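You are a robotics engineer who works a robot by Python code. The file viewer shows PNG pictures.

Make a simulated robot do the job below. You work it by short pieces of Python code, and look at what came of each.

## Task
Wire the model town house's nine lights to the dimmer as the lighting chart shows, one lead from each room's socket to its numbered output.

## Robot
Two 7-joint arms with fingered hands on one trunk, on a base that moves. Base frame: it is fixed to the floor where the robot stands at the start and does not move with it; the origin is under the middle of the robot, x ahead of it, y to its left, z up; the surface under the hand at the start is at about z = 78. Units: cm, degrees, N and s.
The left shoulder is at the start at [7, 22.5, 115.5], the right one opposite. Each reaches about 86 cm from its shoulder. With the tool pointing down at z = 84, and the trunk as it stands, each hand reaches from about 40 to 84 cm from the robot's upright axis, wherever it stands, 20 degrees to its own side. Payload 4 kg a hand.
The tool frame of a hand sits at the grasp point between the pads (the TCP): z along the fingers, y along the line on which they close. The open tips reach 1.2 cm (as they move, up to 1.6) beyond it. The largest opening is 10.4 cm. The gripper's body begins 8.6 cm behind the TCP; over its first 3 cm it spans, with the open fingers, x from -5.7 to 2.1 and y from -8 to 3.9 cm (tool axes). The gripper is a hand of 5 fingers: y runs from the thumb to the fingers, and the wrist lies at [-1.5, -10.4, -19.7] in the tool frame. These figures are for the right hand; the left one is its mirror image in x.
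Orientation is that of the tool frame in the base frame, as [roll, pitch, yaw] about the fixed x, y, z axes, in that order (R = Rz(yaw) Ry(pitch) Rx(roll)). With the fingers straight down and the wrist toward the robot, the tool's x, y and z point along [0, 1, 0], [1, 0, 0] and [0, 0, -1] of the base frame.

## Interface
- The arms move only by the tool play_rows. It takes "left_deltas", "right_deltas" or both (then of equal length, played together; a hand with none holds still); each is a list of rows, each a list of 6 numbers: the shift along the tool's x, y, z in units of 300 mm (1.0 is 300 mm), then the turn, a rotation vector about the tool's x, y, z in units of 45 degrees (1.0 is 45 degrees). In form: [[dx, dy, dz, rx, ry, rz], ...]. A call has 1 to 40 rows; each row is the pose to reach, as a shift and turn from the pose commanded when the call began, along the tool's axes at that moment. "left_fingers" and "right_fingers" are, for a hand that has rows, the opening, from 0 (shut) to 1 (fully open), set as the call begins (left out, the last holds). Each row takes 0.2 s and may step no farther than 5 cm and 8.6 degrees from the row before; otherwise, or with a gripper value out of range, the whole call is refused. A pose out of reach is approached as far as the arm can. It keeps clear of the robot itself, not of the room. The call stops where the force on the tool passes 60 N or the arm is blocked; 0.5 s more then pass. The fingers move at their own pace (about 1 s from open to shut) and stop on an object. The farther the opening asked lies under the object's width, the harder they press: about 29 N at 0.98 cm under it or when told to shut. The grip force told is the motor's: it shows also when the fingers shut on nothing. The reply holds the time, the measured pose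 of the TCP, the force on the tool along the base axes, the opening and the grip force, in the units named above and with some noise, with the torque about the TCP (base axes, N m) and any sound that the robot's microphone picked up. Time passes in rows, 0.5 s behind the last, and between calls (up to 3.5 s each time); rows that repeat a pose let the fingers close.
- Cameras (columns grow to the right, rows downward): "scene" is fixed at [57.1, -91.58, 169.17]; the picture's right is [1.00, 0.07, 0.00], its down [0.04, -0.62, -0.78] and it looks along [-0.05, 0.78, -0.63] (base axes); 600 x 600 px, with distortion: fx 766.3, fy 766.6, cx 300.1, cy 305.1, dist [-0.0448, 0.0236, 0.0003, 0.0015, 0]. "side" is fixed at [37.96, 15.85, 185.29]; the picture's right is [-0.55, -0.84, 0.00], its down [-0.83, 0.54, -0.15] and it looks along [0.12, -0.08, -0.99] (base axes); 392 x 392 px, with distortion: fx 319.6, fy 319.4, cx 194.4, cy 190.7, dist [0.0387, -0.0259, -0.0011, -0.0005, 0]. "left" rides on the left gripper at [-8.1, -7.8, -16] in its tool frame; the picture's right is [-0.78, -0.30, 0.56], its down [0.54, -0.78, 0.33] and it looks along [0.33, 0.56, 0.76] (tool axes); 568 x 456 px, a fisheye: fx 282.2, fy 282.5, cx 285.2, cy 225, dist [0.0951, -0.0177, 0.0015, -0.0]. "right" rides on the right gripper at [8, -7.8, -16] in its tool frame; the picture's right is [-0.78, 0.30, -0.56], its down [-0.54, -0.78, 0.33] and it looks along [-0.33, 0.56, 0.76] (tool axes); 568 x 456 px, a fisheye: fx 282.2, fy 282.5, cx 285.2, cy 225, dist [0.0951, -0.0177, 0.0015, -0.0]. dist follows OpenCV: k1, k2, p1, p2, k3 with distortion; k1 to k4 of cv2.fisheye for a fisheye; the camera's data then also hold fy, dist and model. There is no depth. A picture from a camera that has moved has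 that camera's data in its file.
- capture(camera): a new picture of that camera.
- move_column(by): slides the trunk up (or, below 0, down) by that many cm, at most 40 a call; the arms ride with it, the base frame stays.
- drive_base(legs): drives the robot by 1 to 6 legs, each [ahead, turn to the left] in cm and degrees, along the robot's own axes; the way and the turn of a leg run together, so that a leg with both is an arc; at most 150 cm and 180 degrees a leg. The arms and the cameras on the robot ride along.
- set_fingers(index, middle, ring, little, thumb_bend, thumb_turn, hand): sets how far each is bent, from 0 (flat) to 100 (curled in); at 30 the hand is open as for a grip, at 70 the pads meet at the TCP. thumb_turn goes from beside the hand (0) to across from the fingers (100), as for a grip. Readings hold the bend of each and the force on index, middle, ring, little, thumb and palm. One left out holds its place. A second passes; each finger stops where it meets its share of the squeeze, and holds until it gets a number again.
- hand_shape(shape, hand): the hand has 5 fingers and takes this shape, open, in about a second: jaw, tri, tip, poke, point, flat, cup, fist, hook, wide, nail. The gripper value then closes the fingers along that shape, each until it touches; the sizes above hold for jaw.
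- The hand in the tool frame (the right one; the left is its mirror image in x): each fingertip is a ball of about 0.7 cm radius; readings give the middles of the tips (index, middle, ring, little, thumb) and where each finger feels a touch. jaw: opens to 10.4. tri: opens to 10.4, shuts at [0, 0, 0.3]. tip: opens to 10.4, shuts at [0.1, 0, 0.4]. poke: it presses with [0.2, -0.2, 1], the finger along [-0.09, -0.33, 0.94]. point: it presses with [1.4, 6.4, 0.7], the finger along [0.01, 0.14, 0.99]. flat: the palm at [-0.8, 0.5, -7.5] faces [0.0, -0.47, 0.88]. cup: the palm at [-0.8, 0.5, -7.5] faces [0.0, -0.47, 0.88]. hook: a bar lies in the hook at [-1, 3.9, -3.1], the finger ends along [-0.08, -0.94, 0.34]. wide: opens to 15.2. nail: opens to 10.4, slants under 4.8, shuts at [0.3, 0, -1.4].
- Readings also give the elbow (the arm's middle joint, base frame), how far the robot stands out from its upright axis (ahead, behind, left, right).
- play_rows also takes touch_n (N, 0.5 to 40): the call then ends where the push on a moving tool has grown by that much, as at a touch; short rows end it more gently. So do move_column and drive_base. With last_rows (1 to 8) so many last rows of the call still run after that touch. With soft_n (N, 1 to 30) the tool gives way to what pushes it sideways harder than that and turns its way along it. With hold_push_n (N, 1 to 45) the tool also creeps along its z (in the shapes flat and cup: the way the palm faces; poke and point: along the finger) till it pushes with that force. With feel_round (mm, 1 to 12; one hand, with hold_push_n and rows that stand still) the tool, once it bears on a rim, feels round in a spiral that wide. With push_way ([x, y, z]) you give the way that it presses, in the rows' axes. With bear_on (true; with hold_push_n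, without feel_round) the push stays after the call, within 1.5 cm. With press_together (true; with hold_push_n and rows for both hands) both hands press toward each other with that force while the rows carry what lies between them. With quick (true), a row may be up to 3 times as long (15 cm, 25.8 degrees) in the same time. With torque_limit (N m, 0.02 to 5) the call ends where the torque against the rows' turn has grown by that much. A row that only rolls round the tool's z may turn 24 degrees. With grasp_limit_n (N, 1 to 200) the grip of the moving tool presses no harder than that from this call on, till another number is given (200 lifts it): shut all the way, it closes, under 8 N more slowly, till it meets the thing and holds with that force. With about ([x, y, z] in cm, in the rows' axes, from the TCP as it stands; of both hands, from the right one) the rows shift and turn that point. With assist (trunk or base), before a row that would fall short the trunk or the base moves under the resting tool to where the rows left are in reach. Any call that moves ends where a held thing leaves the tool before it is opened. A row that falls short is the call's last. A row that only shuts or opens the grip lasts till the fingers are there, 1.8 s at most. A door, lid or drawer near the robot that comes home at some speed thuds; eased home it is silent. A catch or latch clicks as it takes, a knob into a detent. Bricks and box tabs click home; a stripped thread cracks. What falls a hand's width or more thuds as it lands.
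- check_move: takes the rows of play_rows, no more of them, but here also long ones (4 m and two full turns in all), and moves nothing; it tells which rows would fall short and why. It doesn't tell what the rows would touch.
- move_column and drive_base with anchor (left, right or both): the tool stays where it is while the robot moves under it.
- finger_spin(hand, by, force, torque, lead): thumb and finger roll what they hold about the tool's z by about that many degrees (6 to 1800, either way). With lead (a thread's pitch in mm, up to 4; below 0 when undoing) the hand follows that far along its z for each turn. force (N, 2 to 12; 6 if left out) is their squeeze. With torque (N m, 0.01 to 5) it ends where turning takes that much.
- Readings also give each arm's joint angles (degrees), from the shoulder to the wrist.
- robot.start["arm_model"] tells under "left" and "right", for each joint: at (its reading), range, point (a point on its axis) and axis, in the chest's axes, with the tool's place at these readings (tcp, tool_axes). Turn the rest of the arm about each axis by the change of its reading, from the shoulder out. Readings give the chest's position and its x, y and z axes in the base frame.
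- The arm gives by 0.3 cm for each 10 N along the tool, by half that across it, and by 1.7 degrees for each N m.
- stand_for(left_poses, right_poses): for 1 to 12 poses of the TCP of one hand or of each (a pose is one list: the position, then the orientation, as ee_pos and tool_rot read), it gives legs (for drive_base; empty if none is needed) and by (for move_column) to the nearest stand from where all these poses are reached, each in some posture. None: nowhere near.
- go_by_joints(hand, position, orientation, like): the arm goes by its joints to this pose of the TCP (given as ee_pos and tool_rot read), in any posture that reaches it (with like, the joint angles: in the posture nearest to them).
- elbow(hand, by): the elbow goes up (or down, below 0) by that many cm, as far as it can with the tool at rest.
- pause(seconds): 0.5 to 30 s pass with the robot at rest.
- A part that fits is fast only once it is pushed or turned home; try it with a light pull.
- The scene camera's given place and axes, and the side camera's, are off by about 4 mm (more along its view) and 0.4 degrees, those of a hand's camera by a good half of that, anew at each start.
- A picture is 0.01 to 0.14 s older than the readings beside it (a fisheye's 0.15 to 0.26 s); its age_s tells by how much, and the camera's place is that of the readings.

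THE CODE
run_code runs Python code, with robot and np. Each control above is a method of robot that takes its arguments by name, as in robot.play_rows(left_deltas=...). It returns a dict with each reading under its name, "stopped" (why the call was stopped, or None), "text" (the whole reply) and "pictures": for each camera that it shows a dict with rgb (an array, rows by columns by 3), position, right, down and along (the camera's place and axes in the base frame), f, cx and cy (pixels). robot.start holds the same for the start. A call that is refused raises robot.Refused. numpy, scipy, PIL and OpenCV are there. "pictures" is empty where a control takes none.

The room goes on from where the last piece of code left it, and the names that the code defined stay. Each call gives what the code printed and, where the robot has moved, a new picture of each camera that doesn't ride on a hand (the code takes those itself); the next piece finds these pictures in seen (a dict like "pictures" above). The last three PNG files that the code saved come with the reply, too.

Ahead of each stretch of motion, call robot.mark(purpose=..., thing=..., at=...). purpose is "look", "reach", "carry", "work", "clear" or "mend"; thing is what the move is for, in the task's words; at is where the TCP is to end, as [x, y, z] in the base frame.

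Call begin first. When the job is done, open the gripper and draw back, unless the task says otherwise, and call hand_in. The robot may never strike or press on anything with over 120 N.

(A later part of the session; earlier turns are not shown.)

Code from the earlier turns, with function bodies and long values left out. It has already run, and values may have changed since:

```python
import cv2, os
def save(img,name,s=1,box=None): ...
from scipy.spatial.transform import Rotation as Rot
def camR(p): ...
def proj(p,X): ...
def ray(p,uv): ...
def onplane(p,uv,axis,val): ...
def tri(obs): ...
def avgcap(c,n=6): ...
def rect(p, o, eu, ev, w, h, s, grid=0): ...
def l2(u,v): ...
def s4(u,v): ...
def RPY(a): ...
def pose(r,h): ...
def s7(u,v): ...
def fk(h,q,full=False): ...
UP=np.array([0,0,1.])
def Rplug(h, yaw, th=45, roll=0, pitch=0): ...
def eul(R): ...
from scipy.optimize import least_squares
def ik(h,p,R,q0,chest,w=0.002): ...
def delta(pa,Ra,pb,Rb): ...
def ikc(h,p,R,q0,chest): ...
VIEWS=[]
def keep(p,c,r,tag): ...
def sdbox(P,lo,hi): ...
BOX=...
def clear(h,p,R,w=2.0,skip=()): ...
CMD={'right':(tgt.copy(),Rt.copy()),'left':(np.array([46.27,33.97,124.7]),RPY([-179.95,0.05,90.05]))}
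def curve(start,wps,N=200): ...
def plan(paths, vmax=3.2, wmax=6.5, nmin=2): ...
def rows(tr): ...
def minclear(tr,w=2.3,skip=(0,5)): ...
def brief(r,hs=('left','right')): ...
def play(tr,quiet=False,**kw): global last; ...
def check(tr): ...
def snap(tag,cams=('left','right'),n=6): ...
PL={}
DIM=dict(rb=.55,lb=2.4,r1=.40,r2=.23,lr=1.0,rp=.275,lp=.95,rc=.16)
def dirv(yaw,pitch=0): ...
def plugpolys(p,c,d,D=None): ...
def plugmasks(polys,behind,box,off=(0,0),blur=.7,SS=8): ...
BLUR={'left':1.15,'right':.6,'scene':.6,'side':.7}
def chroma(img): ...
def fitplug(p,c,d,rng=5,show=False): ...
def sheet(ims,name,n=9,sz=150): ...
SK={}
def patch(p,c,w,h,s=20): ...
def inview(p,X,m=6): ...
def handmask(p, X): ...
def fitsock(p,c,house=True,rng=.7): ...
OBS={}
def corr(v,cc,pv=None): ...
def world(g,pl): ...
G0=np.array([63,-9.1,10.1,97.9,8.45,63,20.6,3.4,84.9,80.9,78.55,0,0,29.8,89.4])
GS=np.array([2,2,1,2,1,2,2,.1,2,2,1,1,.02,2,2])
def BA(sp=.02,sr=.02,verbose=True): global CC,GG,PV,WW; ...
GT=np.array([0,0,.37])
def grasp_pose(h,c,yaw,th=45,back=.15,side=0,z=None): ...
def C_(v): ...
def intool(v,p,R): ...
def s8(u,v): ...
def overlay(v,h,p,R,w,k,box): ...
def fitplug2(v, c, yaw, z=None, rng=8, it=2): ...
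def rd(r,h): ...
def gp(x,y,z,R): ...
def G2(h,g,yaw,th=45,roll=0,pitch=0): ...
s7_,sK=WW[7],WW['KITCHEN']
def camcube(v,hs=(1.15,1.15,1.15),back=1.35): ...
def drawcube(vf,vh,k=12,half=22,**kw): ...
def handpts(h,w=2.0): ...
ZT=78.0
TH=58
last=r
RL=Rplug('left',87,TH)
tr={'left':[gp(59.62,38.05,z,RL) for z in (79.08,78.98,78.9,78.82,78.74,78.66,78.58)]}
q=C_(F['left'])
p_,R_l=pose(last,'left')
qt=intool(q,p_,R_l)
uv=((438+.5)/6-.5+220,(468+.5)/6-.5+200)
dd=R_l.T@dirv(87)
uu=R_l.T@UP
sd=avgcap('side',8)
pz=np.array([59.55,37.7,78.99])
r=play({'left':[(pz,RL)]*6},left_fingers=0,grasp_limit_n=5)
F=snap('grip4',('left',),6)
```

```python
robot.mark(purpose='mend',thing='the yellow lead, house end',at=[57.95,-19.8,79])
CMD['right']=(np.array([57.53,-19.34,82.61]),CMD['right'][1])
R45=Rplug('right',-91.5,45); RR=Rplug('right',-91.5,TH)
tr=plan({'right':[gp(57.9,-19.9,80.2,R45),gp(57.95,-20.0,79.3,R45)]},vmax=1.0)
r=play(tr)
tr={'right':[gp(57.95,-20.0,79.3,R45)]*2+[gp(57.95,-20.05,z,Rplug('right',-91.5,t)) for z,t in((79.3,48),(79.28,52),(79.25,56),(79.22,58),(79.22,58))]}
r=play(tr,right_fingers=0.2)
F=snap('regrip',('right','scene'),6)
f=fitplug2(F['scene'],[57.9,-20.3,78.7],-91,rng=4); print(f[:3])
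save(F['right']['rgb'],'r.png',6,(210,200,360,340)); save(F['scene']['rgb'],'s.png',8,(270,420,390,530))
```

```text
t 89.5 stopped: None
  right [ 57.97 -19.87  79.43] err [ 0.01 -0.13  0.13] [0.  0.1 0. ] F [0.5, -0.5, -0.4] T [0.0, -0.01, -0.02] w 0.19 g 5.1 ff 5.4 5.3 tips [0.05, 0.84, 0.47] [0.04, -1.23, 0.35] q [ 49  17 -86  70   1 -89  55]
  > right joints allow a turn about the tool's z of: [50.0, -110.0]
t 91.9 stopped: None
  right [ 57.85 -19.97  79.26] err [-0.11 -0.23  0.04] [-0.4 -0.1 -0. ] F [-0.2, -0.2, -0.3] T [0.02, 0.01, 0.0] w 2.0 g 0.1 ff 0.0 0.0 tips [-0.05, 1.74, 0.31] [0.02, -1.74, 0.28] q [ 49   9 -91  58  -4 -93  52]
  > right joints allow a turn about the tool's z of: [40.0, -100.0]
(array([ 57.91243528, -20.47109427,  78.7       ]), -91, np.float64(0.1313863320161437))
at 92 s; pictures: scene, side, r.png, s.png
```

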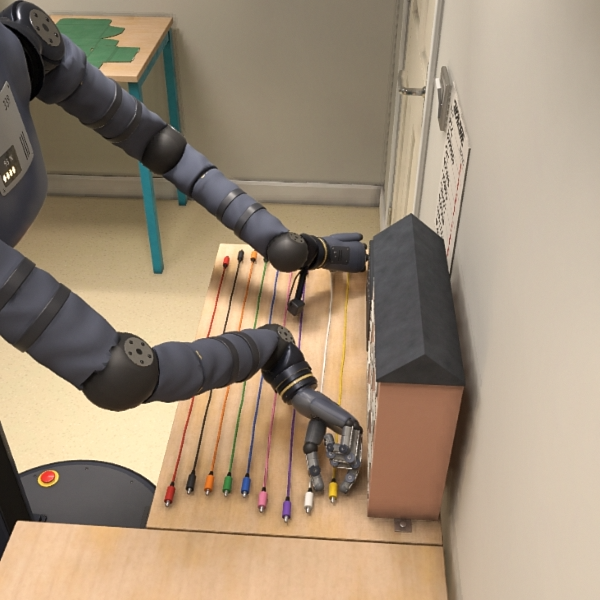

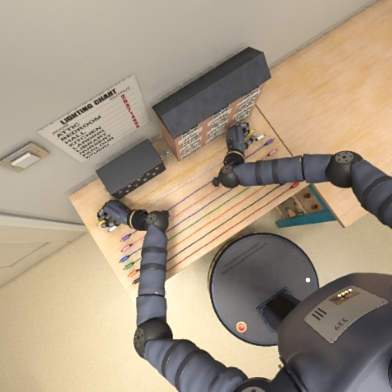

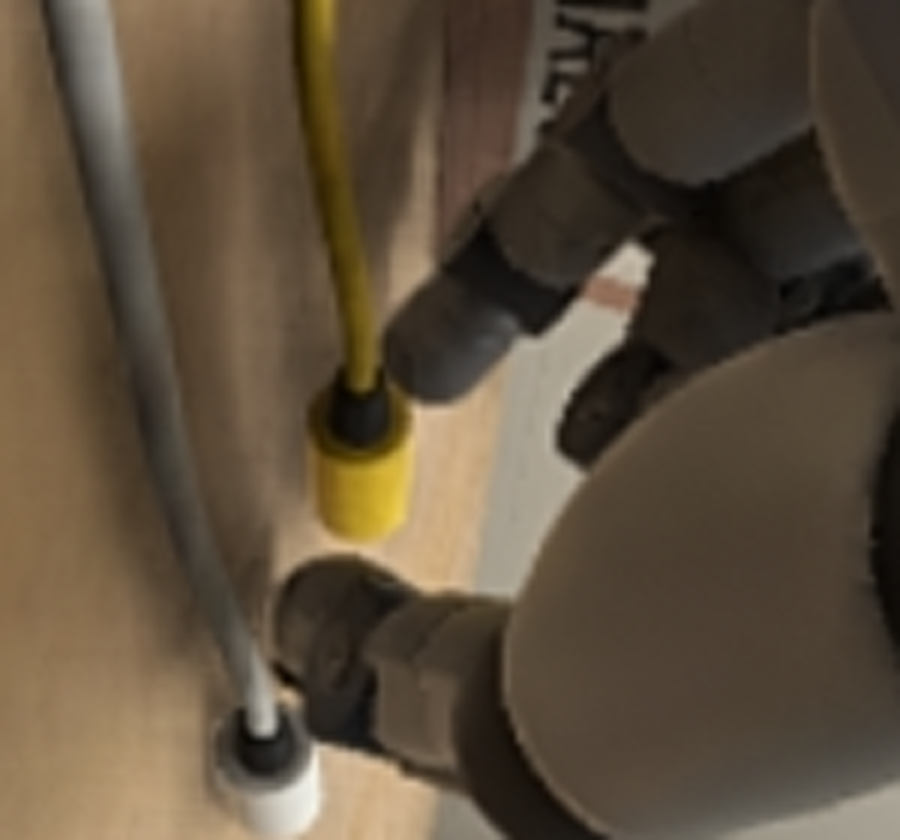

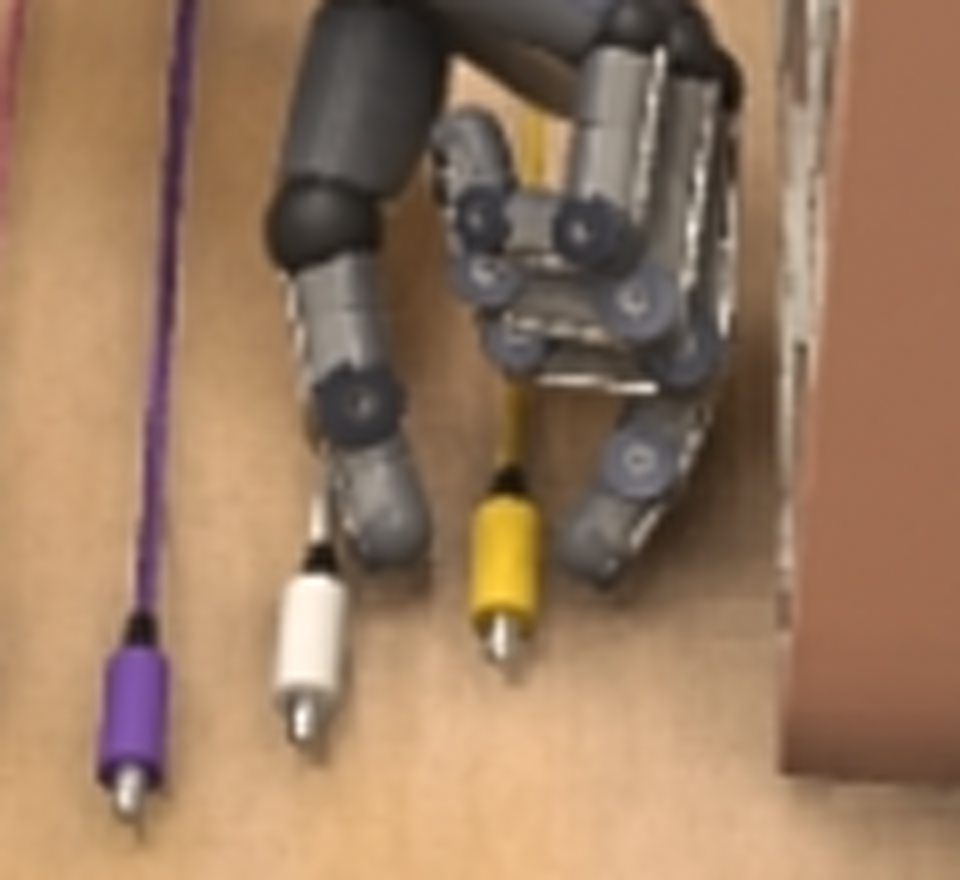

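```python
def touch_down(h,pre=[],ztop=79.1):
    p,R=pre[-1] if pre else CMD[h]
    zs=[z for z in (79.06,78.96,78.88,78.8,78.72,78.64) if z<p[2]-.04]
    tr={h:list(pre)+[(np.array([p[0],p[1],z]),R) for z in zs]}
    tr[h].append((tr[h][-1][0]+[0,0,.11],R))
    r=play(tr,touch_n=2.2,last_rows=1,quiet=True); m=pose(r,h)[0]
    if np.abs(m[:2]-p[:2]).max()<.3: CMD[h]=(np.array([p[0]*.7+m[0]*.3,p[1]*.7+m[1]*.3,m[2]]),R)
    print(h,'touch_down',m,'F',r[h+'_wrist_force'],'ff',r[h+'_finger forces'],r['stopped'] and r['stopped'][:60])
    return r
def pinch_angles(r,h):
    t=r.get(h+'_touch'); ft=np.array(r[h+'_fingertips']); R=pose(r,h)[1]; out=[]
    if not t: return None
    for i in(0,4):
        try:
            v=R@(np.array(t[i],float)-ft[i]); out.append(round(float(np.degrees(np.arcsin(-v[2]/np.linalg.norm(v))))))
        except Exception as e: out.append(None)
    return out
CMD['right']=(CMD['right'][0]+[-.04,-.14,.06],CMD['right'][1])
r=touch_down('right')
r=play({'right':[CMD['right']]*6},right_fingers=0,grasp_limit_n=5); rd(r,'right'); rd(r,'left'); print(r['right_touch'],pinch_angles(r,'right'),pinch_angles(r,'left'))
F=snap('grip5',('right','scene'),6)
save(F['right']['rgb'],'r.png',6,(210,200,360,340)); save(F['scene']['rgb'],'s.png',8,(270,420,390,530))
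```

```text
right touch_down [ 57.89 -19.9   78.93] F [-0.2, -0.3, 1.4] ff [0.0, 0.0, 0.0, 0.0, 0.9, 0.0] None
t 96.1 stopped: None
  right [ 57.89 -19.89  78.94] err [-0.02 -0.01  0.01] [-0.3 -0.2  0. ] F [-0.4, 0.0, 0.1] T [-0.01, 0.0, 0.0] w 0.48 g 5.1 ff 5.2 5.4 tips [0.07, 1.1, 0.34] [0.01, -1.02, 0.27] q [ 48   9 -91  57  -4 -93  52]
  > right joints allow a turn about the tool's z of: [30.0, -100.0]
['mean force: [0.01, 0.23, 0.39]', 'bend: [66.0, 99.0, 100.0, 100.0, 69.0, 100.0]', 'finger forces: [5.2, 0.1, 0.0, 0.0, 5.4, 0.0]', 'touch: [[0.1, 0.61, 0.48], -, -, -, [0.04, -0.55, 0.39]]']
['mean force: [-0.06, 0.04, 0.57]', 'bend: [66.0, 99.0, 100.0, 100.0, 68.0, 100.0]', 'finger forces: [5.9, 0.0, 0.0, 0.0, 6.0, 0.0]', 'touch: [[-0.14, 0.62, 0.46], -, -, -, [-0.13, -0.47, 0.48]]']
[[0.1, 0.61, 0.48], None, None, None, [0.04, -0.55, 0.39]] [11, 10] [2, 21]
at 96 s; pictures: scene, side, r.png, s.png
```

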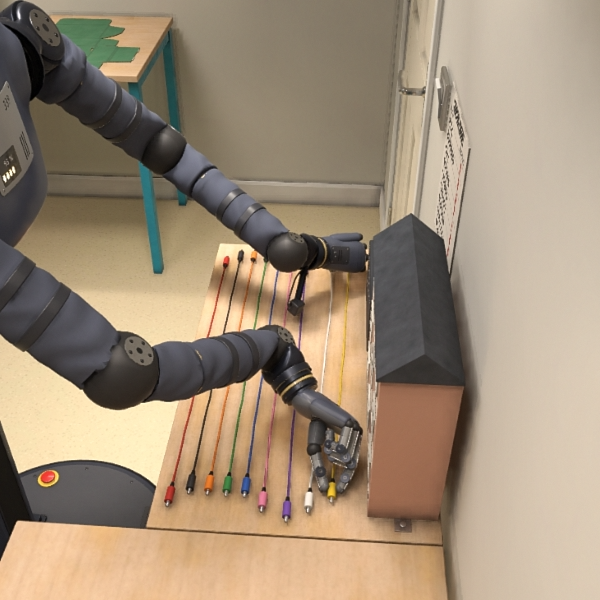

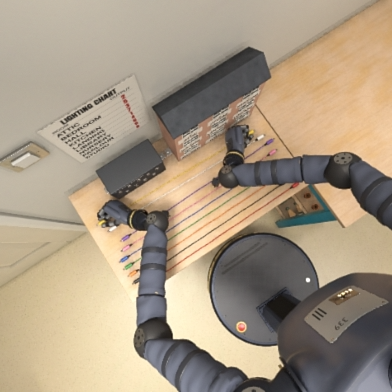

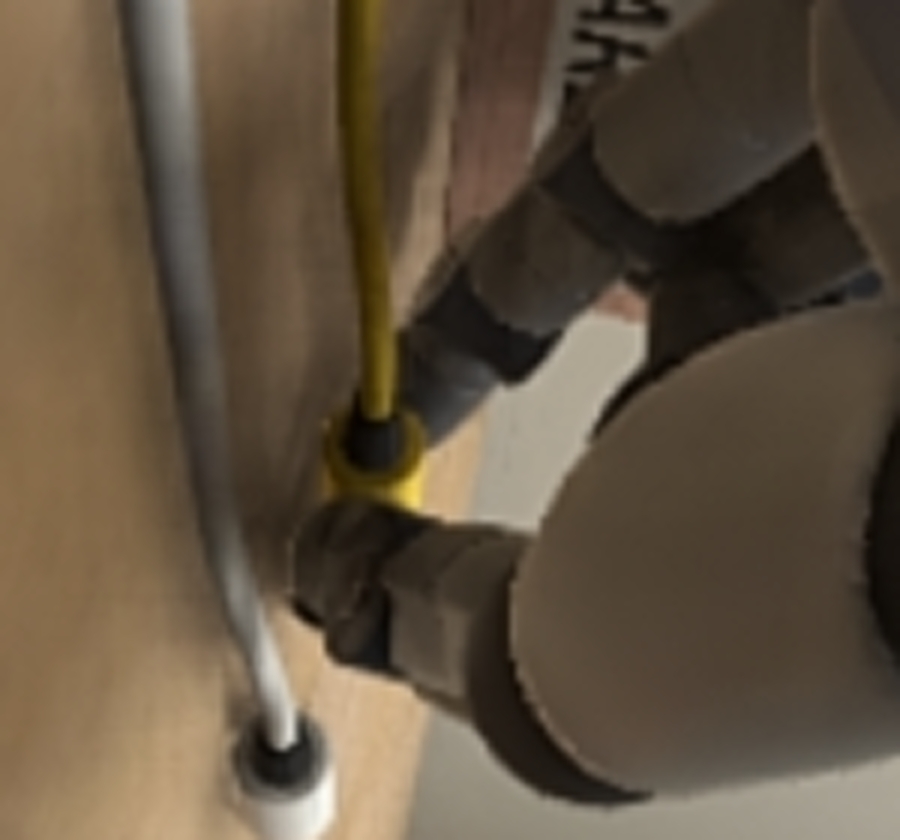

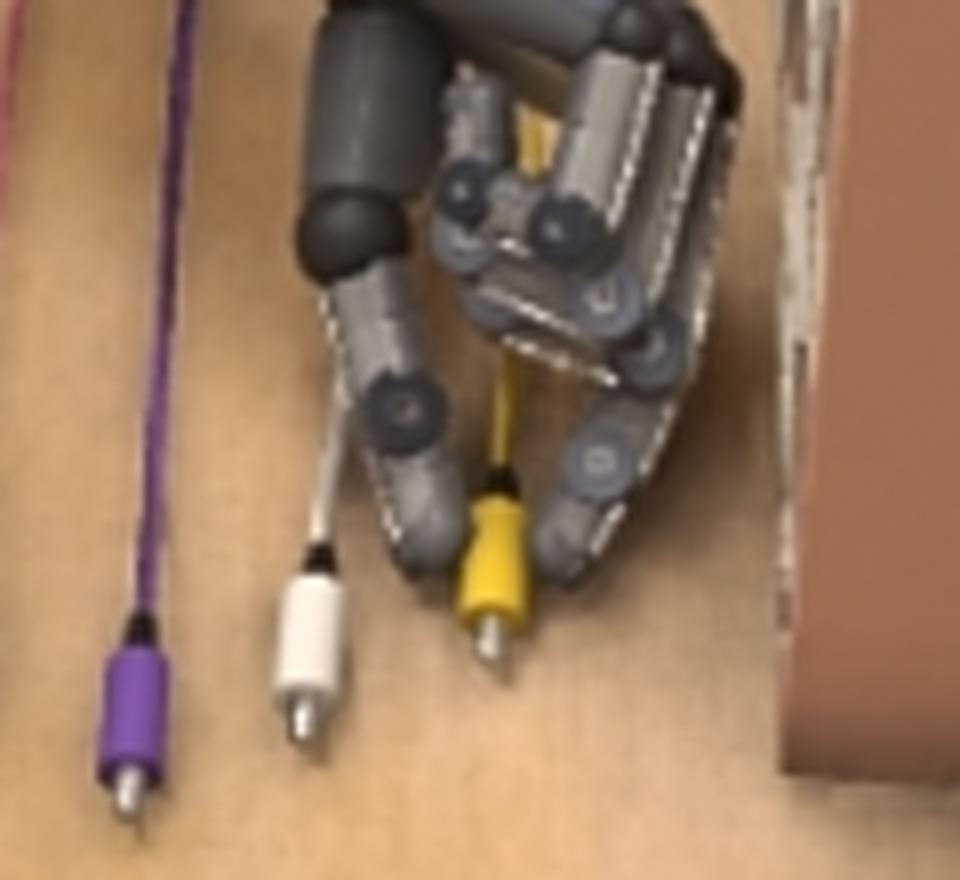

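```python
def G2(h,g,yaw,th=None,roll=0,pitch=0):
    R=Rplug(h,yaw,TH if th is None else th,roll,pitch); return np.array(g,float)-R@GT,R
tr=plan({'left':[G2('left',[59.2,37.9,80.5],87),G2('left',[58.0,37.3,85],86),G2('left',[56,35,92],72),G2('left',[55.5,27,98],35),G2('left',[56.5,22.5,95],6),G2('left',[58,s7_[1],84.2],0)],
         'right':[G2('right',[57.8,-20.1,80.5],-91.5),G2('right',[57.0,-19.3,85],-88),G2('right',[55.8,-16,92],-74),G2('right',[55.5,-6,98],-35),G2('right',[56.5,0,95],-6),G2('right',[58,sK[1],84.5],0)]},vmax=2.5,wmax=6)
print(len(tr['left']),minclear(tr,.7)); c=check(tr); print(c)
if 'every row' in c:
    robot.mark(purpose='carry',thing='the yellow lead, to output 7 and the kitchen socket',at=list(tr['left'][-1][0]))
    for h in tr: tr[h].append(tr[h][-1])
    r=play(tr); rd(r,'left'); rd(r,'right'); print(pinch_angles(r,'left'),pinch_angles(r,'right'))
    F=snap('pi1b',('left','right','scene','side'),8)
    save(F['left']['rgb'],'l.png',2); save(F['right']['rgb'],'r.png',2)
```

```text
27 {'left': {'dimmer': (0.4, 4, 0), 'table': (1.66, 1, 0)}, 'right': {'house': (0.72, 17, 0), 'table': (1.64, 1, 0)}}
every row is in reach
t 101.9 stopped: None
  left [57.74 21.93 84.53] err [0.05 0.09 0.13] [ 0.3 -0.  -0.2] F [-0.2, -0.1, 0.2] T [-0.01, -0.02, 0.0] w 0.57 g 4.7 ff 5.6 5.8 tips [-0.13, 1.15, 0.45] [0.03, -1.04, 0.32] q [ 36  55 -73  91   6   3 -19]
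  right [57.59  0.68 84.73] err [-0.1  -0.05  0.03] [-0.3  0.1 -0.3] F [0.9, -0.3, 0.1] T [0.0, 0.01, 0.0] w 0.47 g 5.3 ff 5.1 5.2 tips [0.07, 1.1, 0.34] [0.01, -1.02, 0.27] q [  56   27 -100   90  -24  -29   24]
  > left joints allow a turn about the tool's z of: [50.0, -110.0]
  > right joints allow a turn about the tool's z of: [120.0, -50.0]
['bend: [66.0, 99.0, 100.0, 100.0, 68.0, 100.0]', 'finger forces: [5.6, 0.0, 0.1, 0.1, 5.8, 0.1]', 'touch: [[-0.14, 0.56, 0.44], -, -, -, [-0.04, -0.47, 0.42]]']
['bend: [66.0, 99.0, 100.0, 100.0, 69.0, 100.0]', 'finger forces: [5.1, 0.0, 0.0, 0.1, 5.2, 0.1]', 'touch: [[0.14, 0.65, 0.57], -, -, -, [0.14, -0.51, 0.44]]']
[0, 11] [21, 22]
at 102 s; pictures: scene, side, l.png, r.png
```

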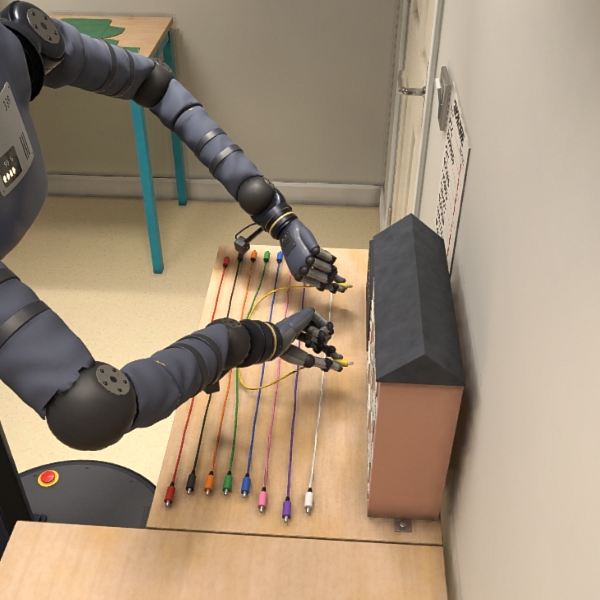

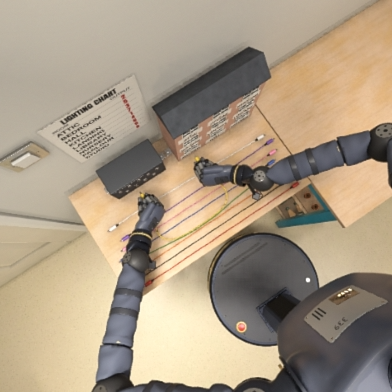

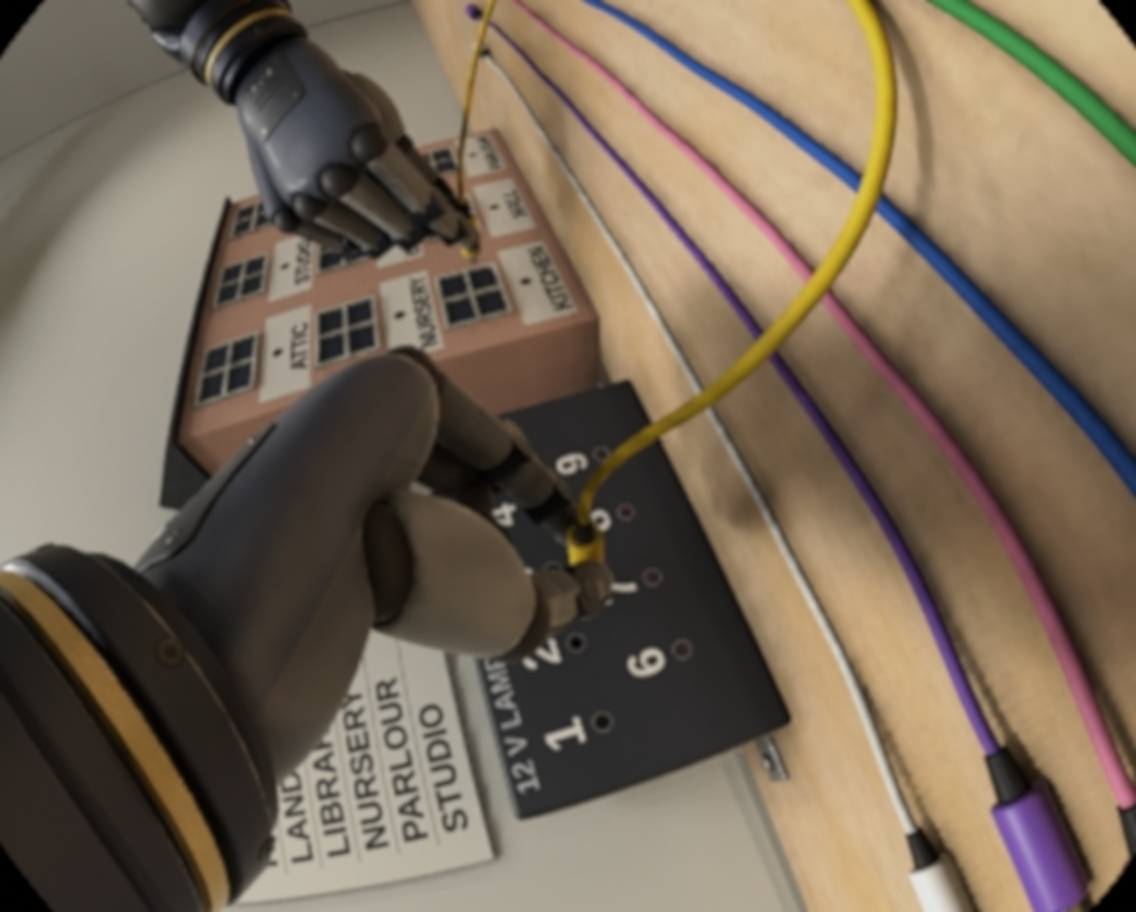

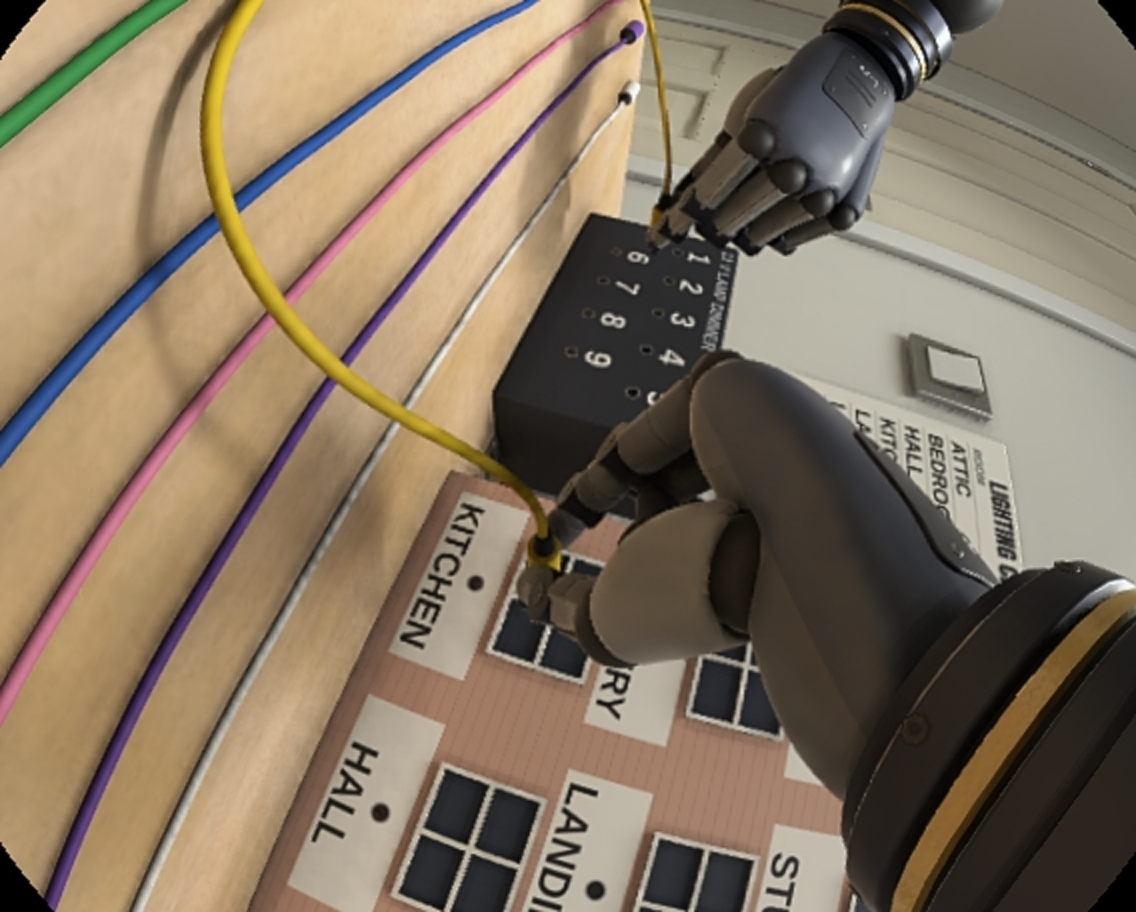

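```python
F['scene']=keep(avgcap('scene',14),'scene',last,'pi1b')
for k in SK: SK[k]=WW[k].copy()
def fitsock(p,c,house=True,rng=.5):
    s=25; w=2*rng+1.4; im=patch(p,c,w,w,s); g=im.astype(np.float32).mean(-1)
    n=int((1.1 if house else 1.0)*s)//2*2+1; yy,xx=np.mgrid[:n,:n]-n//2; rr=np.hypot(xx,yy)/s
    res=np.linalg.norm(c-p['position'])/p['f']*BLUR[p['cam']]*s*1.1
    if not house: g=np.minimum(g,np.median(g)+45)
    T=-1.*(rr<.33) if house else 1.*((rr>.31)&(rr<.39))-.1*(rr<=.31)
    T=cv2.GaussianBlur(T.astype(np.float32),(0,0),res)
    m=cv2.matchTemplate(g.astype(np.float32),T,cv2.TM_CCOEFF_NORMED); _,sc,_,(x,y)=cv2.minMaxLoc(m)
    if 0<x<m.shape[1]-1 and 0<y<m.shape[0]-1:
        dx=.5*(m[y,x-1]-m[y,x+1])/(m[y,x-1]-2*m[y,x]+m[y,x+1]); dy=.5*(m[y-1,x]-m[y+1,x])/(m[y-1,x]-2*m[y,x]+m[y+1,x]); x+=dx; y+=dy
    else: sc=0
    u,v=x+n//2,y+n//2; X=c+[0,w/2-(u+.5)/s,w/2-(v+.5)/s]
    im=im.copy() if house else np.clip(im.astype(int)*3,0,255).astype(np.uint8)
    im=cv2.resize(im,None,fx=2,fy=2,interpolation=cv2.INTER_CUBIC)
    cv2.circle(im,(int(round((2*u+.5)*16)),int(round((2*v+.5)*16))),int(.5*s*32),(0,255,0),1,cv2.LINE_AA,4)
    return proj(p,X),sc,im,X
def find_socks(vi,maxd=(40,33),thr=(.9,.62),skip=()):
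    v=VIEWS[vi]; q=C_(v); out={}; ims=[]
    for k in SK:
        c=WW[k]; house=isinstance(k,str); dist=np.linalg.norm(c-v['position'])
        if k in skip or not inview(q,c,12) or handmask(q,c) or dist>maxd[0 if house else 1]: continue
        uv,sc,im,X=fitsock(q,c,house); ims.append((im,f'{vi} {str(k)[:4]} {sc:.2f}'))
        if sc>thr[0 if house else 1]: out[k]=(uv,X-c,sc)
    return out,ims
allims=[]
use=[i for i,v in enumerate(VIEWS) if v['cam'] in('left','right') and v['tag'] in('down1','mend1','pi1','nail1','regrip','grip4','pi1b')]+[10]
for vi in use:
    o,ims=find_socks(vi); allims+=ims
    print(vi,VIEWS[vi]['cam'],VIEWS[vi]['tag'],{k:np.round(x[1][1:],2).tolist() for k,x in o.items()})
    for k,x in o.items(): OBS[vi,k]=(x[0],.3 if isinstance(k,str) else .4)
sheet(allims,'a.png',12,120)
save(np.hstack([F['scene']['rgb'][260:310,315:375],F['scene']['rgb'][337:387,315:375]]),'s.png',12)
```

```text
14 right down1 {'BEDROOM': [0.16, 0.06], 'LANDING': [0.14, 0.06], 'HALL': [0.14, 0.09]}
16 left down1 {1: [0.12, -0.17], 2: [0.16, -0.17], 6: [0.14, -0.13]}
24 left mend1 {1: [-0.07, -0.13], 6: [-0.06, -0.14]}
25 right mend1 {'BEDROOM': [0.36, -0.23], 'LANDING': [0.22, -0.1], 'HALL': [0.23, 0.02]}
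45 left pi1 {1: [-0.04, -0.15], 2: [0.03, -0.15], 6: [-0.0, -0.06]}
46 right pi1 {'LANDING': [0.15, -0.26], 'HALL': [0.15, -0.2], 'PARLOUR': [0.21, -0.22]}
49 left nail1 {1: [0.03, -0.08], 6: [0.04, -0.07]}
56 left grip4 {1: [0.05, -0.01], 2: [0.06, -0.02], 6: [0.06, -0.0]}
57 right regrip {'LANDING': [0.34, -0.35], 'HALL': [0.17, -0.33]}
61 left pi1b {'ATTIC': [0.28, -0.19], 'NURSERY': [0.3, -0.1], 'KITCHEN': [0.35, -0.04], 1: [0.17, 0.09], 2: [0.19, 0.08], 6: [0.19, 0.12], 7: [0.21, 0.1], 8: [0.25, 0.09], 9: [0.27, 0.08]}
62 right pi1b {'LANDING': [-0.2, -0.21], 'KITCHEN': [-0.18, -0.18], 'HALL': [-0.17, -0.19], 5: [0.07, -0.07], 9: [0.08, -0.08]}
10 left pre1 {1: [0.01, -0.0], 6: [0.0, -0.0]}
at 102 s; pictures: a.png, s.png
```

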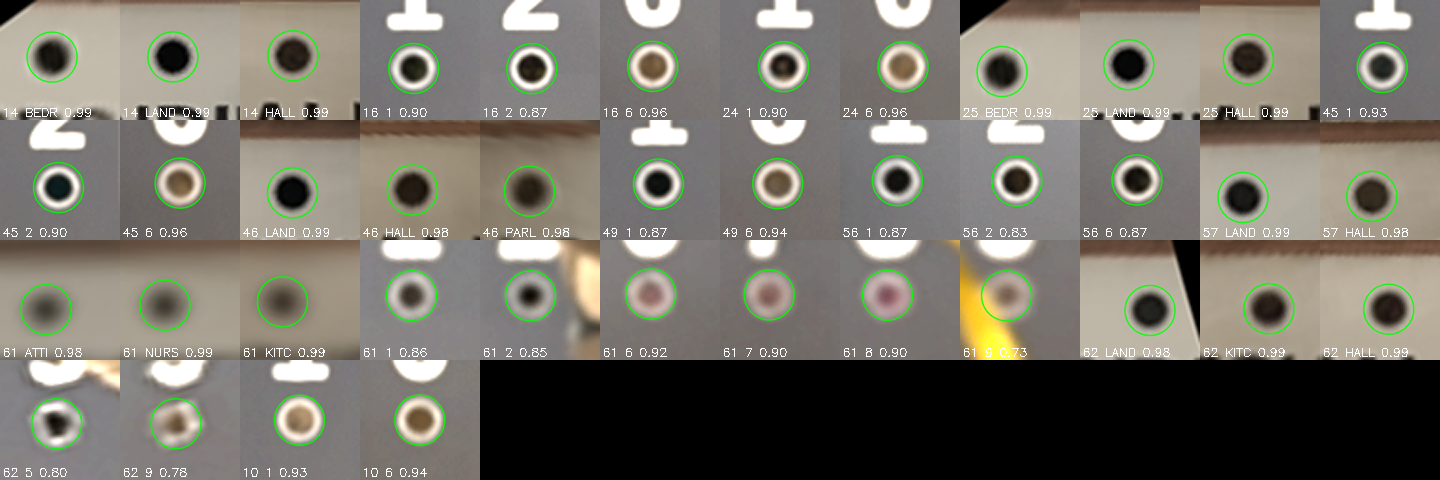

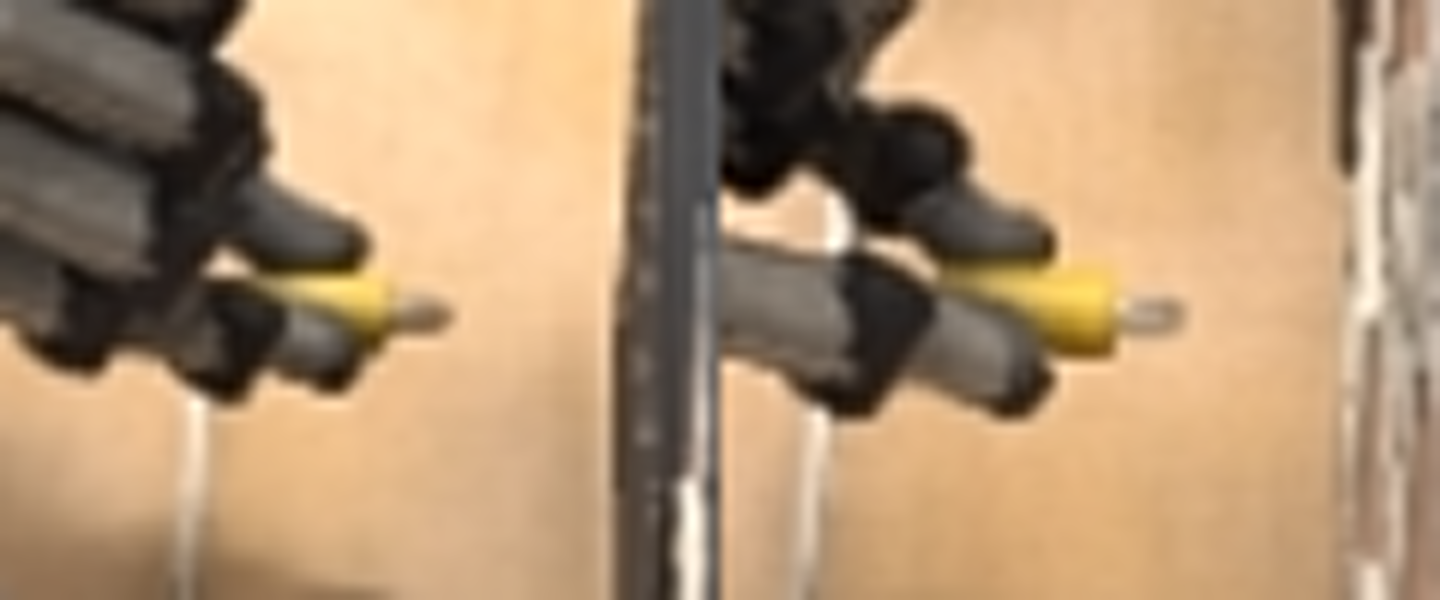

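```python
MOUNT={}
for h in('left','right'):
    vs=[v for v in VIEWS if v['cam']==h and 'fused' not in v]
    o=np.array([v['tR'].T@(v['position']-v['tp']) for v in vs]); Rm=Rot.from_matrix([v['tR'].T@camR(v).T for v in vs])
    MOUNT[h]=(o.mean(0),Rm.mean().as_matrix()); print(h,o.mean(0).round(3),o.std(0).round(3),np.degrees((Rm*Rm.mean().inv()).as_rotvec()).std(0).round(3))
def fuse(v):
    if v['cam'] in MOUNT and 'fused' not in v:
        o,Rm=MOUNT[v['cam']]; v['rawpos']=v['position'].copy()
        v['position']=(v['position']+v['tp']+v['tR']@o)/2
        Rn=Rot.from_matrix([camR(v).T,v['tR']@Rm]).mean().as_matrix(); v['right'],v['down'],v['along']=Rn.T; v['fused']=True
for v in VIEWS: fuse(v)
_keep=keep
def keep(p,c,r,tag):
    v=_keep(p,c,r,tag); fuse(v); return v
OBS.pop((61,9),None)
G0[10]=78.56; GS[10]=.04
# plugs that have not moved, seen in later hand views
for vi in use[:-1]:
    v=VIEWS[vi]; q=C_(v)
    for c in('purple','pink','blue'):
        k=(c,v['cam'])
        if inview(q,WW[k],25) and not handmask(q,WW[k]) and v['tag']!='pi1b':
            f=fitplug(q,WW[k],dirv(PL[k][1]),rng=5)
            if f and f[1]<.2: OBS[vi,k]=(f[0],.6)
BA(.06,.06)
```

```text
left [ -8.028  -7.867 -15.858] [0.075 0.085 0.093] [0.073 0.064 0.088]
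right [  8.144  -7.847 -15.953] [0.06  0.095 0.117] [0.067 0.091 0.056]
cost 75.8 nobs 167
left [ 0.26 -0.11 -0.07 -0.29 -0.02 -0.2 ] [0.05 0.05 0.05 0.08 0.07 0.06]
right [ 0.23 -0.15  0.24 -0.26  0.13 -0.16] [0.04 0.05 0.04 0.07 0.05 0.05]
scene [ 0.48 -0.03  0.52  0.26  0.17 -0.17] [0.28 0.27 0.25 0.12 0.13 0.14]
side [ 0.02 -0.1   0.03  0.03  0.13 -0.04] [0.42 0.41 0.17 0.22 0.21 0.1 ]
G [63.02 -9.35  9.99 98.15  8.42 63.06 20.17  3.41 85.11 81.1  78.56 -0.   -0.   29.47 89.23]
sd [0.04 0.04 0.01 0.04 0.01 0.05 0.04 0.01 0.04 0.04 0.03 1.   0.01 0.05 0.06]
 view 0 left start 14 rms 0.1 pv [-0.02  0.02  0.02  0.01 -0.02  0.04] []
 view 1 right start 17 rms 0.4 pv [ 0.04 -0.02 -0.    0.03  0.    0.  ] [('dTL', [-1.3, -1.7])]
 view 4 left up 11 rms 0.08 pv [ 0.03  0.02 -0.02 -0.02  0.03  0.01] []
 view 5 right up 18 rms 0.1 pv [-0.02  0.06 -0.03 -0.04 -0.01 -0.  ] []
 view 6 scene up 16 rms 0.22 pv [ 0.01 -0.    0.    0.01  0.   -0.  ] []
 view 8 right way1 15 rms 0.1 pv [ 0.04 -0.03 -0.06  0.03 -0.01  0.04] []
 view 9 side way1 15 rms 0.14 pv [ 0. -0.  0.  0.  0. -0.] []
 view 10 left pre1 8 rms 0.44 pv [ 0.08  0.01  0.1  -0.01  0.01  0.03] [('dBL', [1.5, 0.3])]
 view 11 right pre1 9 rms 0.19 pv [-0.09 -0.17  0.03  0.02  0.01 -0.07] []
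 view 14 right down1 4 rms 0.06 pv [-0.13 -0.03  0.02  0.   -0.02 -0.02] []
 view 16 left down1 4 rms 0.07 pv [-0.04 -0.05 -0.02  0.01 -0.01 -0.  ] []
 view 24 left mend1 3 rms 0.19 pv [-0.09 -0.01  0.   -0.   -0.02 -0.03] []
 view 25 right mend1 4 rms 0.09 pv [-0.06 -0.   -0.01 -0.01  0.01 -0.02] []
 view 45 left pi1 4 rms 0.31 pv [-0.05  0.09 -0.12 -0.02 -0.    0.  ] []
 view 46 right pi1 4 rms 0.11 pv [ 0.08  0.12 -0.01 -0.03  0.03 -0.01] []
 view 49 left nail1 3 rms 0.07 pv [ 0.   -0.01 -0.01  0.    0.   -0.01] []
 view 56 left grip4 3 rms 0.09 pv [ 0.03 -0.02  0.03  0.    0.01  0.  ] []
 view 57 right regrip 2 rms 1.12 pv [ 0.14  0.04  0.06  0.01 -0.01  0.08] [('LANDING', [-0.6, 1.8])]
 view 61 left pi1b 8 rms 0.11 pv [ 0.06 -0.05  0.01  0.01 -0.   -0.05] []
 view 62 right pi1b 5 rms 0.06 pv [ 0.01  0.02  0.03 -0.01 -0.   -0.01] []
at 102 s; pictures: none, as the robot has not moved
```

```python
for k in [(57,'LANDING'),(57,'HALL'),(1,'dTL')]: OBS.pop(k,None)
BA(.06,.06,False); print(np.round(GG,2))
BOX.update({'dimmer':([63.05,10.85,70],[71.6,29.47,89.25]),'house':([63.0,-24.35,70],[73,5.65,104.7]),'roof':([62.4,-24.95,104.5],[74,6.25,109.5])})
def localize(v,show=False,maxd=(36,27),skip=()):
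    # refine one hand view against the known sockets; returns corrected view and the refined tool pose
    vi=[i for i,x in enumerate(VIEWS) if x is v][0]; o,ims=find_socks(vi,maxd,(.93,.8),skip); cc=CC[v['cam']]
    ks=list(o); sg=np.array([.25 if isinstance(k,str) else .3 for k in ks])
    def f(x): 
        e=(proj(corr(v,cc,x),np.array([WW[k] for k in ks]))-np.array([o[k][0] for k in ks]))/sg[:,None] if ks else np.zeros(0)
        e=e.ravel(); return np.r_[np.sign(e)*np.sqrt(2*(np.sqrt(1+e*e)-1)),x/np.r_[[.07]*3,[.07]*3]]
    x=least_squares(f,np.zeros(6)).x; q=corr(v,cc,x)
    e={k:np.round(proj(q,WW[k])-o[k][0],1).tolist() for k in ks}
    om,Rm=MOUNT[v['cam']]; u=corr(v,x); Rt=camR(u).T@Rm.T; pt=u['position']-Rt@om
    if show: print('  localize',v['cam'],np.round(x,2),e)
    return q,pt,Rt
def fingerballs(h,pt,Rt,tips):
    s=1 if h=='right' else -1; ti,tt=np.array(tips[0]),np.array(tips[4]); w=ti[1]-tt[1]-1.4
    H=handpts(h,w); H[0,:3]=ti; H[5,:3]=tt; out=[H]
    for a,b in[(0,1),(1,2),(2,3),(3,4),(5,6),(6,7),(7,8),(9,14),(10,13),(11,12),(9,17),(10,16),(11,15)]:
        out.append(H[a]+(H[b]-H[a])*np.linspace(0,1,7)[1:-1,None])
    H=np.vstack(out); return pt+H[:,:3]@Rt.T,H[:,3]
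def pmasks(q,c,d,box,bl,SS=8):
    e1=np.cross(d,UP); e1/=np.linalg.norm(e1); e2=np.cross(d,e1); a=np.linspace(0,2*np.pi,32,endpoint=False)
    ring=np.cos(a)[:,None]*e1+np.sin(a)[:,None]*e2; D=DIM; hb=D['lb']/2; behind=(c-q['position'])@d>0
    parts=[[(hb,D['rp']),(hb+D['lp']-.08,D['rp']),(hb+D['lp'],D['rp']-.08)],[(-hb,D['rb']),(hb,D['rb'])],[(-hb if behind else hb,D['rb'])],[(-hb,D['r1']),(-hb-D['lr'],D['r2'])],[(-hb-D['lr'],D['rc']),(-hb-D['lr']-.8,D['rc'])]]
    polys=[proj(q,np.vstack([c+d*s+ring*r for s,r in pt])) for pt in parts]
    W,H=box[2]-box[0],box[3]-box[1]; lab=np.zeros((H*SS,W*SS),np.uint8)
    for i in([0,1,2,3,4] if behind else [4,3,1,2,0]):
        hull=cv2.convexHull((((polys[i]-box[:2]+.5)*SS-.5)).astype(np.float32)); cv2.fillConvexPoly(lab,np.round(hull*16).astype(np.int32),i+1,cv2.LINE_8,4)
    return [cv2.GaussianBlur(cv2.resize((lab==i+1).astype(np.float32),(W,H),interpolation=cv2.INTER_AREA),(0,0),bl) for i in range(5)],polys
def occl(q,c,d,balls,box,grow=.1):
    P,Rr=balls; U,V_=np.meshgrid(np.arange(box[0],box[2]),np.arange(box[1],box[3])); D=ray(q,np.stack([U,V_],-1).astype(float)).reshape(-1,3)
    o=q['position']; w=c-o; b=D@d; s=np.clip((b*(D@w)-w@d)/(1-b*b),-2.4,2.2); tp=((w+s[:,None]*d)*D).sum(1)
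    t=D@(P-o).T; dist2=((P-o)**2).sum(1)[None]-t*t
    return ((dist2<(Rr+grow)[None]**2)&(t<tp[:,None]+.15)&(t>1)).any(1).reshape(U.shape)
def inhand(h,views,pt,Rt,tips,c0,d0,allballs,prior=(.25,.08,.08,5,5),name=None):
    lat=Rt[:,1]; up=np.cross(d0,lat); up*=np.sign(up[2]); S=[]
    for q,wgt in views:
        uv=proj(q,c0+d0*np.array([-3,2.3])[:,None]); m=int(q['f']/np.linalg.norm(c0-q['position'])*1.1)+4
        box=np.r_[np.floor(uv.min(0))-m,np.ceil(uv.max(0))+m].astype(int); Hh,Ww=q['rgb'].shape[:2]
        if box.min()<0 or box[2]>Ww or box[3]>Hh or not inview(q,c0): continue
        I=q['rgb'][box[1]:box[3],box[0]:box[2]]; S.append([q,wgt,box,I,chroma(I).reshape(-1,4),None])
    def par(x):
        d=d0+np.radians(x[3])*lat+np.radians(x[4])*up; d/=np.linalg.norm(d)
        return c0+x[0]*d0+x[1]*lat+x[2]*up,d
    def setw(x):
        c,d=par(x)
        for s in S:
            M,_=pmasks(s[0],c,d,s[2],BLUR[s[0]['cam']]); k=7 if s[0]['cam']==h else 5
            w=np.clip(cv2.dilate(sum(M[:4]),np.ones((k,k)))*1.5,0,1)*(1-cv2.GaussianBlur(occl(s[0],c,d,allballs,s[2]).astype(np.float32),(0,0),.7))**2
            s[5]=w.ravel()
    def f(x,parts=False):
        c,d=par(x); out=[]
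        for q,wgt,box,I,Fq,w in S:
            M,_=pmasks(q,c,d,box,BLUR[q['cam']]); X=np.stack([1-sum(M)]+M,-1).reshape(-1,6); sel=w>.05; X=X[sel]; ww=w[sel]; Y=Fq[sel]
            if len(ww)<8: continue
            Xw=X*ww[:,None]; co=np.linalg.solve(Xw.T@X+1e-2*np.eye(6),Xw.T@Y); sd=np.sqrt(ww@((Y-ww@Y/ww.sum())**2).sum(1)/ww.sum())
            out.append((np.sqrt(ww)[:,None]*(Y-X@co)).ravel()/sd*wgt)
        return np.concatenate(out+[x/np.array(prior)])
    x=np.zeros(5); st=np.array([.04,.025,.025,1.2,1.2])
    for it in range(3):
        setw(x)
        for j in range(4):
            r0=f(x); J=np.stack([(f(x+np.eye(5)[i]*st[i])-f(x-np.eye(5)[i]*st[i]))/(2*st[i]) for i in range(5)],1)
            dx=-np.linalg.solve(J.T@J,J.T@r0); dx*=min(1,1/np.abs(dx/st/4).max())
            for a in(1.5,1,.5):
                if (f(x+a*dx)**2).sum()<(r0**2).sum(): x=x+a*dx; break
    c,d=par(x); ims=[]
    for q,wgt,box,I,Fq,w in S:
        k=max(2,int(300/max(I.shape[:2]))); im=cv2.resize((255*(I/255.)**.75).astype(np.uint8),None,fx=k,fy=k,interpolation=cv2.INTER_CUBIC); _,polys=pmasks(q,c,d,box,1)
        for pl in polys[:4]: cv2.polylines(im,[np.round(cv2.convexHull(((pl-box[:2]+.5)*k-.5).astype(np.float32))*16).astype(np.int32)],True,(0,255,255),1,cv2.LINE_AA,4)
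        ims.append((im,h+' in '+q['cam']))
    print('  inhand',h,'ax,lat,up,yaw,pitch',np.round(x,2),'sd',np.round(np.sqrt(np.diag(np.linalg.inv(J.T@J))),2))
    return c,d,ims
def nominal(h,pt,Rt,tips,back=.15):
    s=1 if h=='right' else -1; t=np.radians(TH); d=np.array([-s*np.cos(t),0,np.sin(t)]); up=np.array([-s*np.sin(t),0,-np.cos(t)])
    g=np.array([0,(tips[0][1]+tips[4][1])/2+.02,.35]); return pt+Rt@(g+d*back-up*.2),Rt@d
LOC={h:localize(F[h],True) for h in('left','right')}
balls=[fingerballs(h,LOC[h][1],LOC[h][2],last[h+'_fingertips']) for h in LOC]; balls=(np.vstack([b[0] for b in balls]),np.concatenate([b[1] for b in balls]))
HELD={}; ims=[]
for h,o in(('left','right'),('right','left')):
    q,pt,Rt=LOC[h]; print(h,'tool',pt.round(2),'cmd',CMD[h][0].round(2),'meas',last[h+'_ee_pos'])
    c0,d0=nominal(h,pt,Rt,last[h+'_fingertips'],-.1 if h=='left' else .2)
    c,d,im=inhand(h,[(q,2),(C_(F['scene']),2),(LOC[o][0],1.5),(C_(F['side']),1)],pt,Rt,last[h+'_fingertips'],c0,d0,balls); ims+=im
    HELD[h]=(Rt.T@(c-pt),Rt.T@d); print('  c',c.round(2),'d',d.round(3),'tip',(c+d*2.15).round(2))
sheet(ims,'a.png',4,300)
```

```text
[63.01 -9.35  9.99 98.15  8.41 63.06 20.17  3.41 85.13 81.11 78.57 -0.    0.   29.49 89.27]
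  localize left [ 0.06 -0.05  0.01  0.02  0.02 -0.02] {1: [0.0, -0.0], 2: [0.1, 0.0], 6: [0.1, -0.0], 7: [-0.1, 0.0], 8: [-0.1, -0.0]}
  localize right [ 0.03  0.03  0.02 -0.01  0.01 -0.01] {'KITCHEN': [0.0, 0.1], 'HALL': [0.0, -0.0]}
left tool [57.7  21.98 84.49] cmd [57.69 21.84 84.4 ] meas [57.74, 21.93, 84.53]
  inhand left ax,lat,up,yaw,pitch [ 0.09  0.01 -0.12 -1.16  0.61] sd [0.02 0.01 0.01 0.55 0.23]
  c [57.99 21.89 83.98] d [1.    0.018 0.01 ] tip [60.14 21.93 84.  ]
right tool [57.71  0.71 84.76] cmd [57.69  0.73 84.7 ] meas [57.59, 0.68, 84.73]
  inhand right ax,lat,up,yaw,pitch [ 0.29  0.05 -0.03  0.85  3.27] sd [0.02 0.01 0.01 0.5  0.29]
  c [58.49  0.82 84.34] d [0.998 0.009 0.056] tip [60.64  0.84 84.46]
at 102 s; pictures: a.png
```

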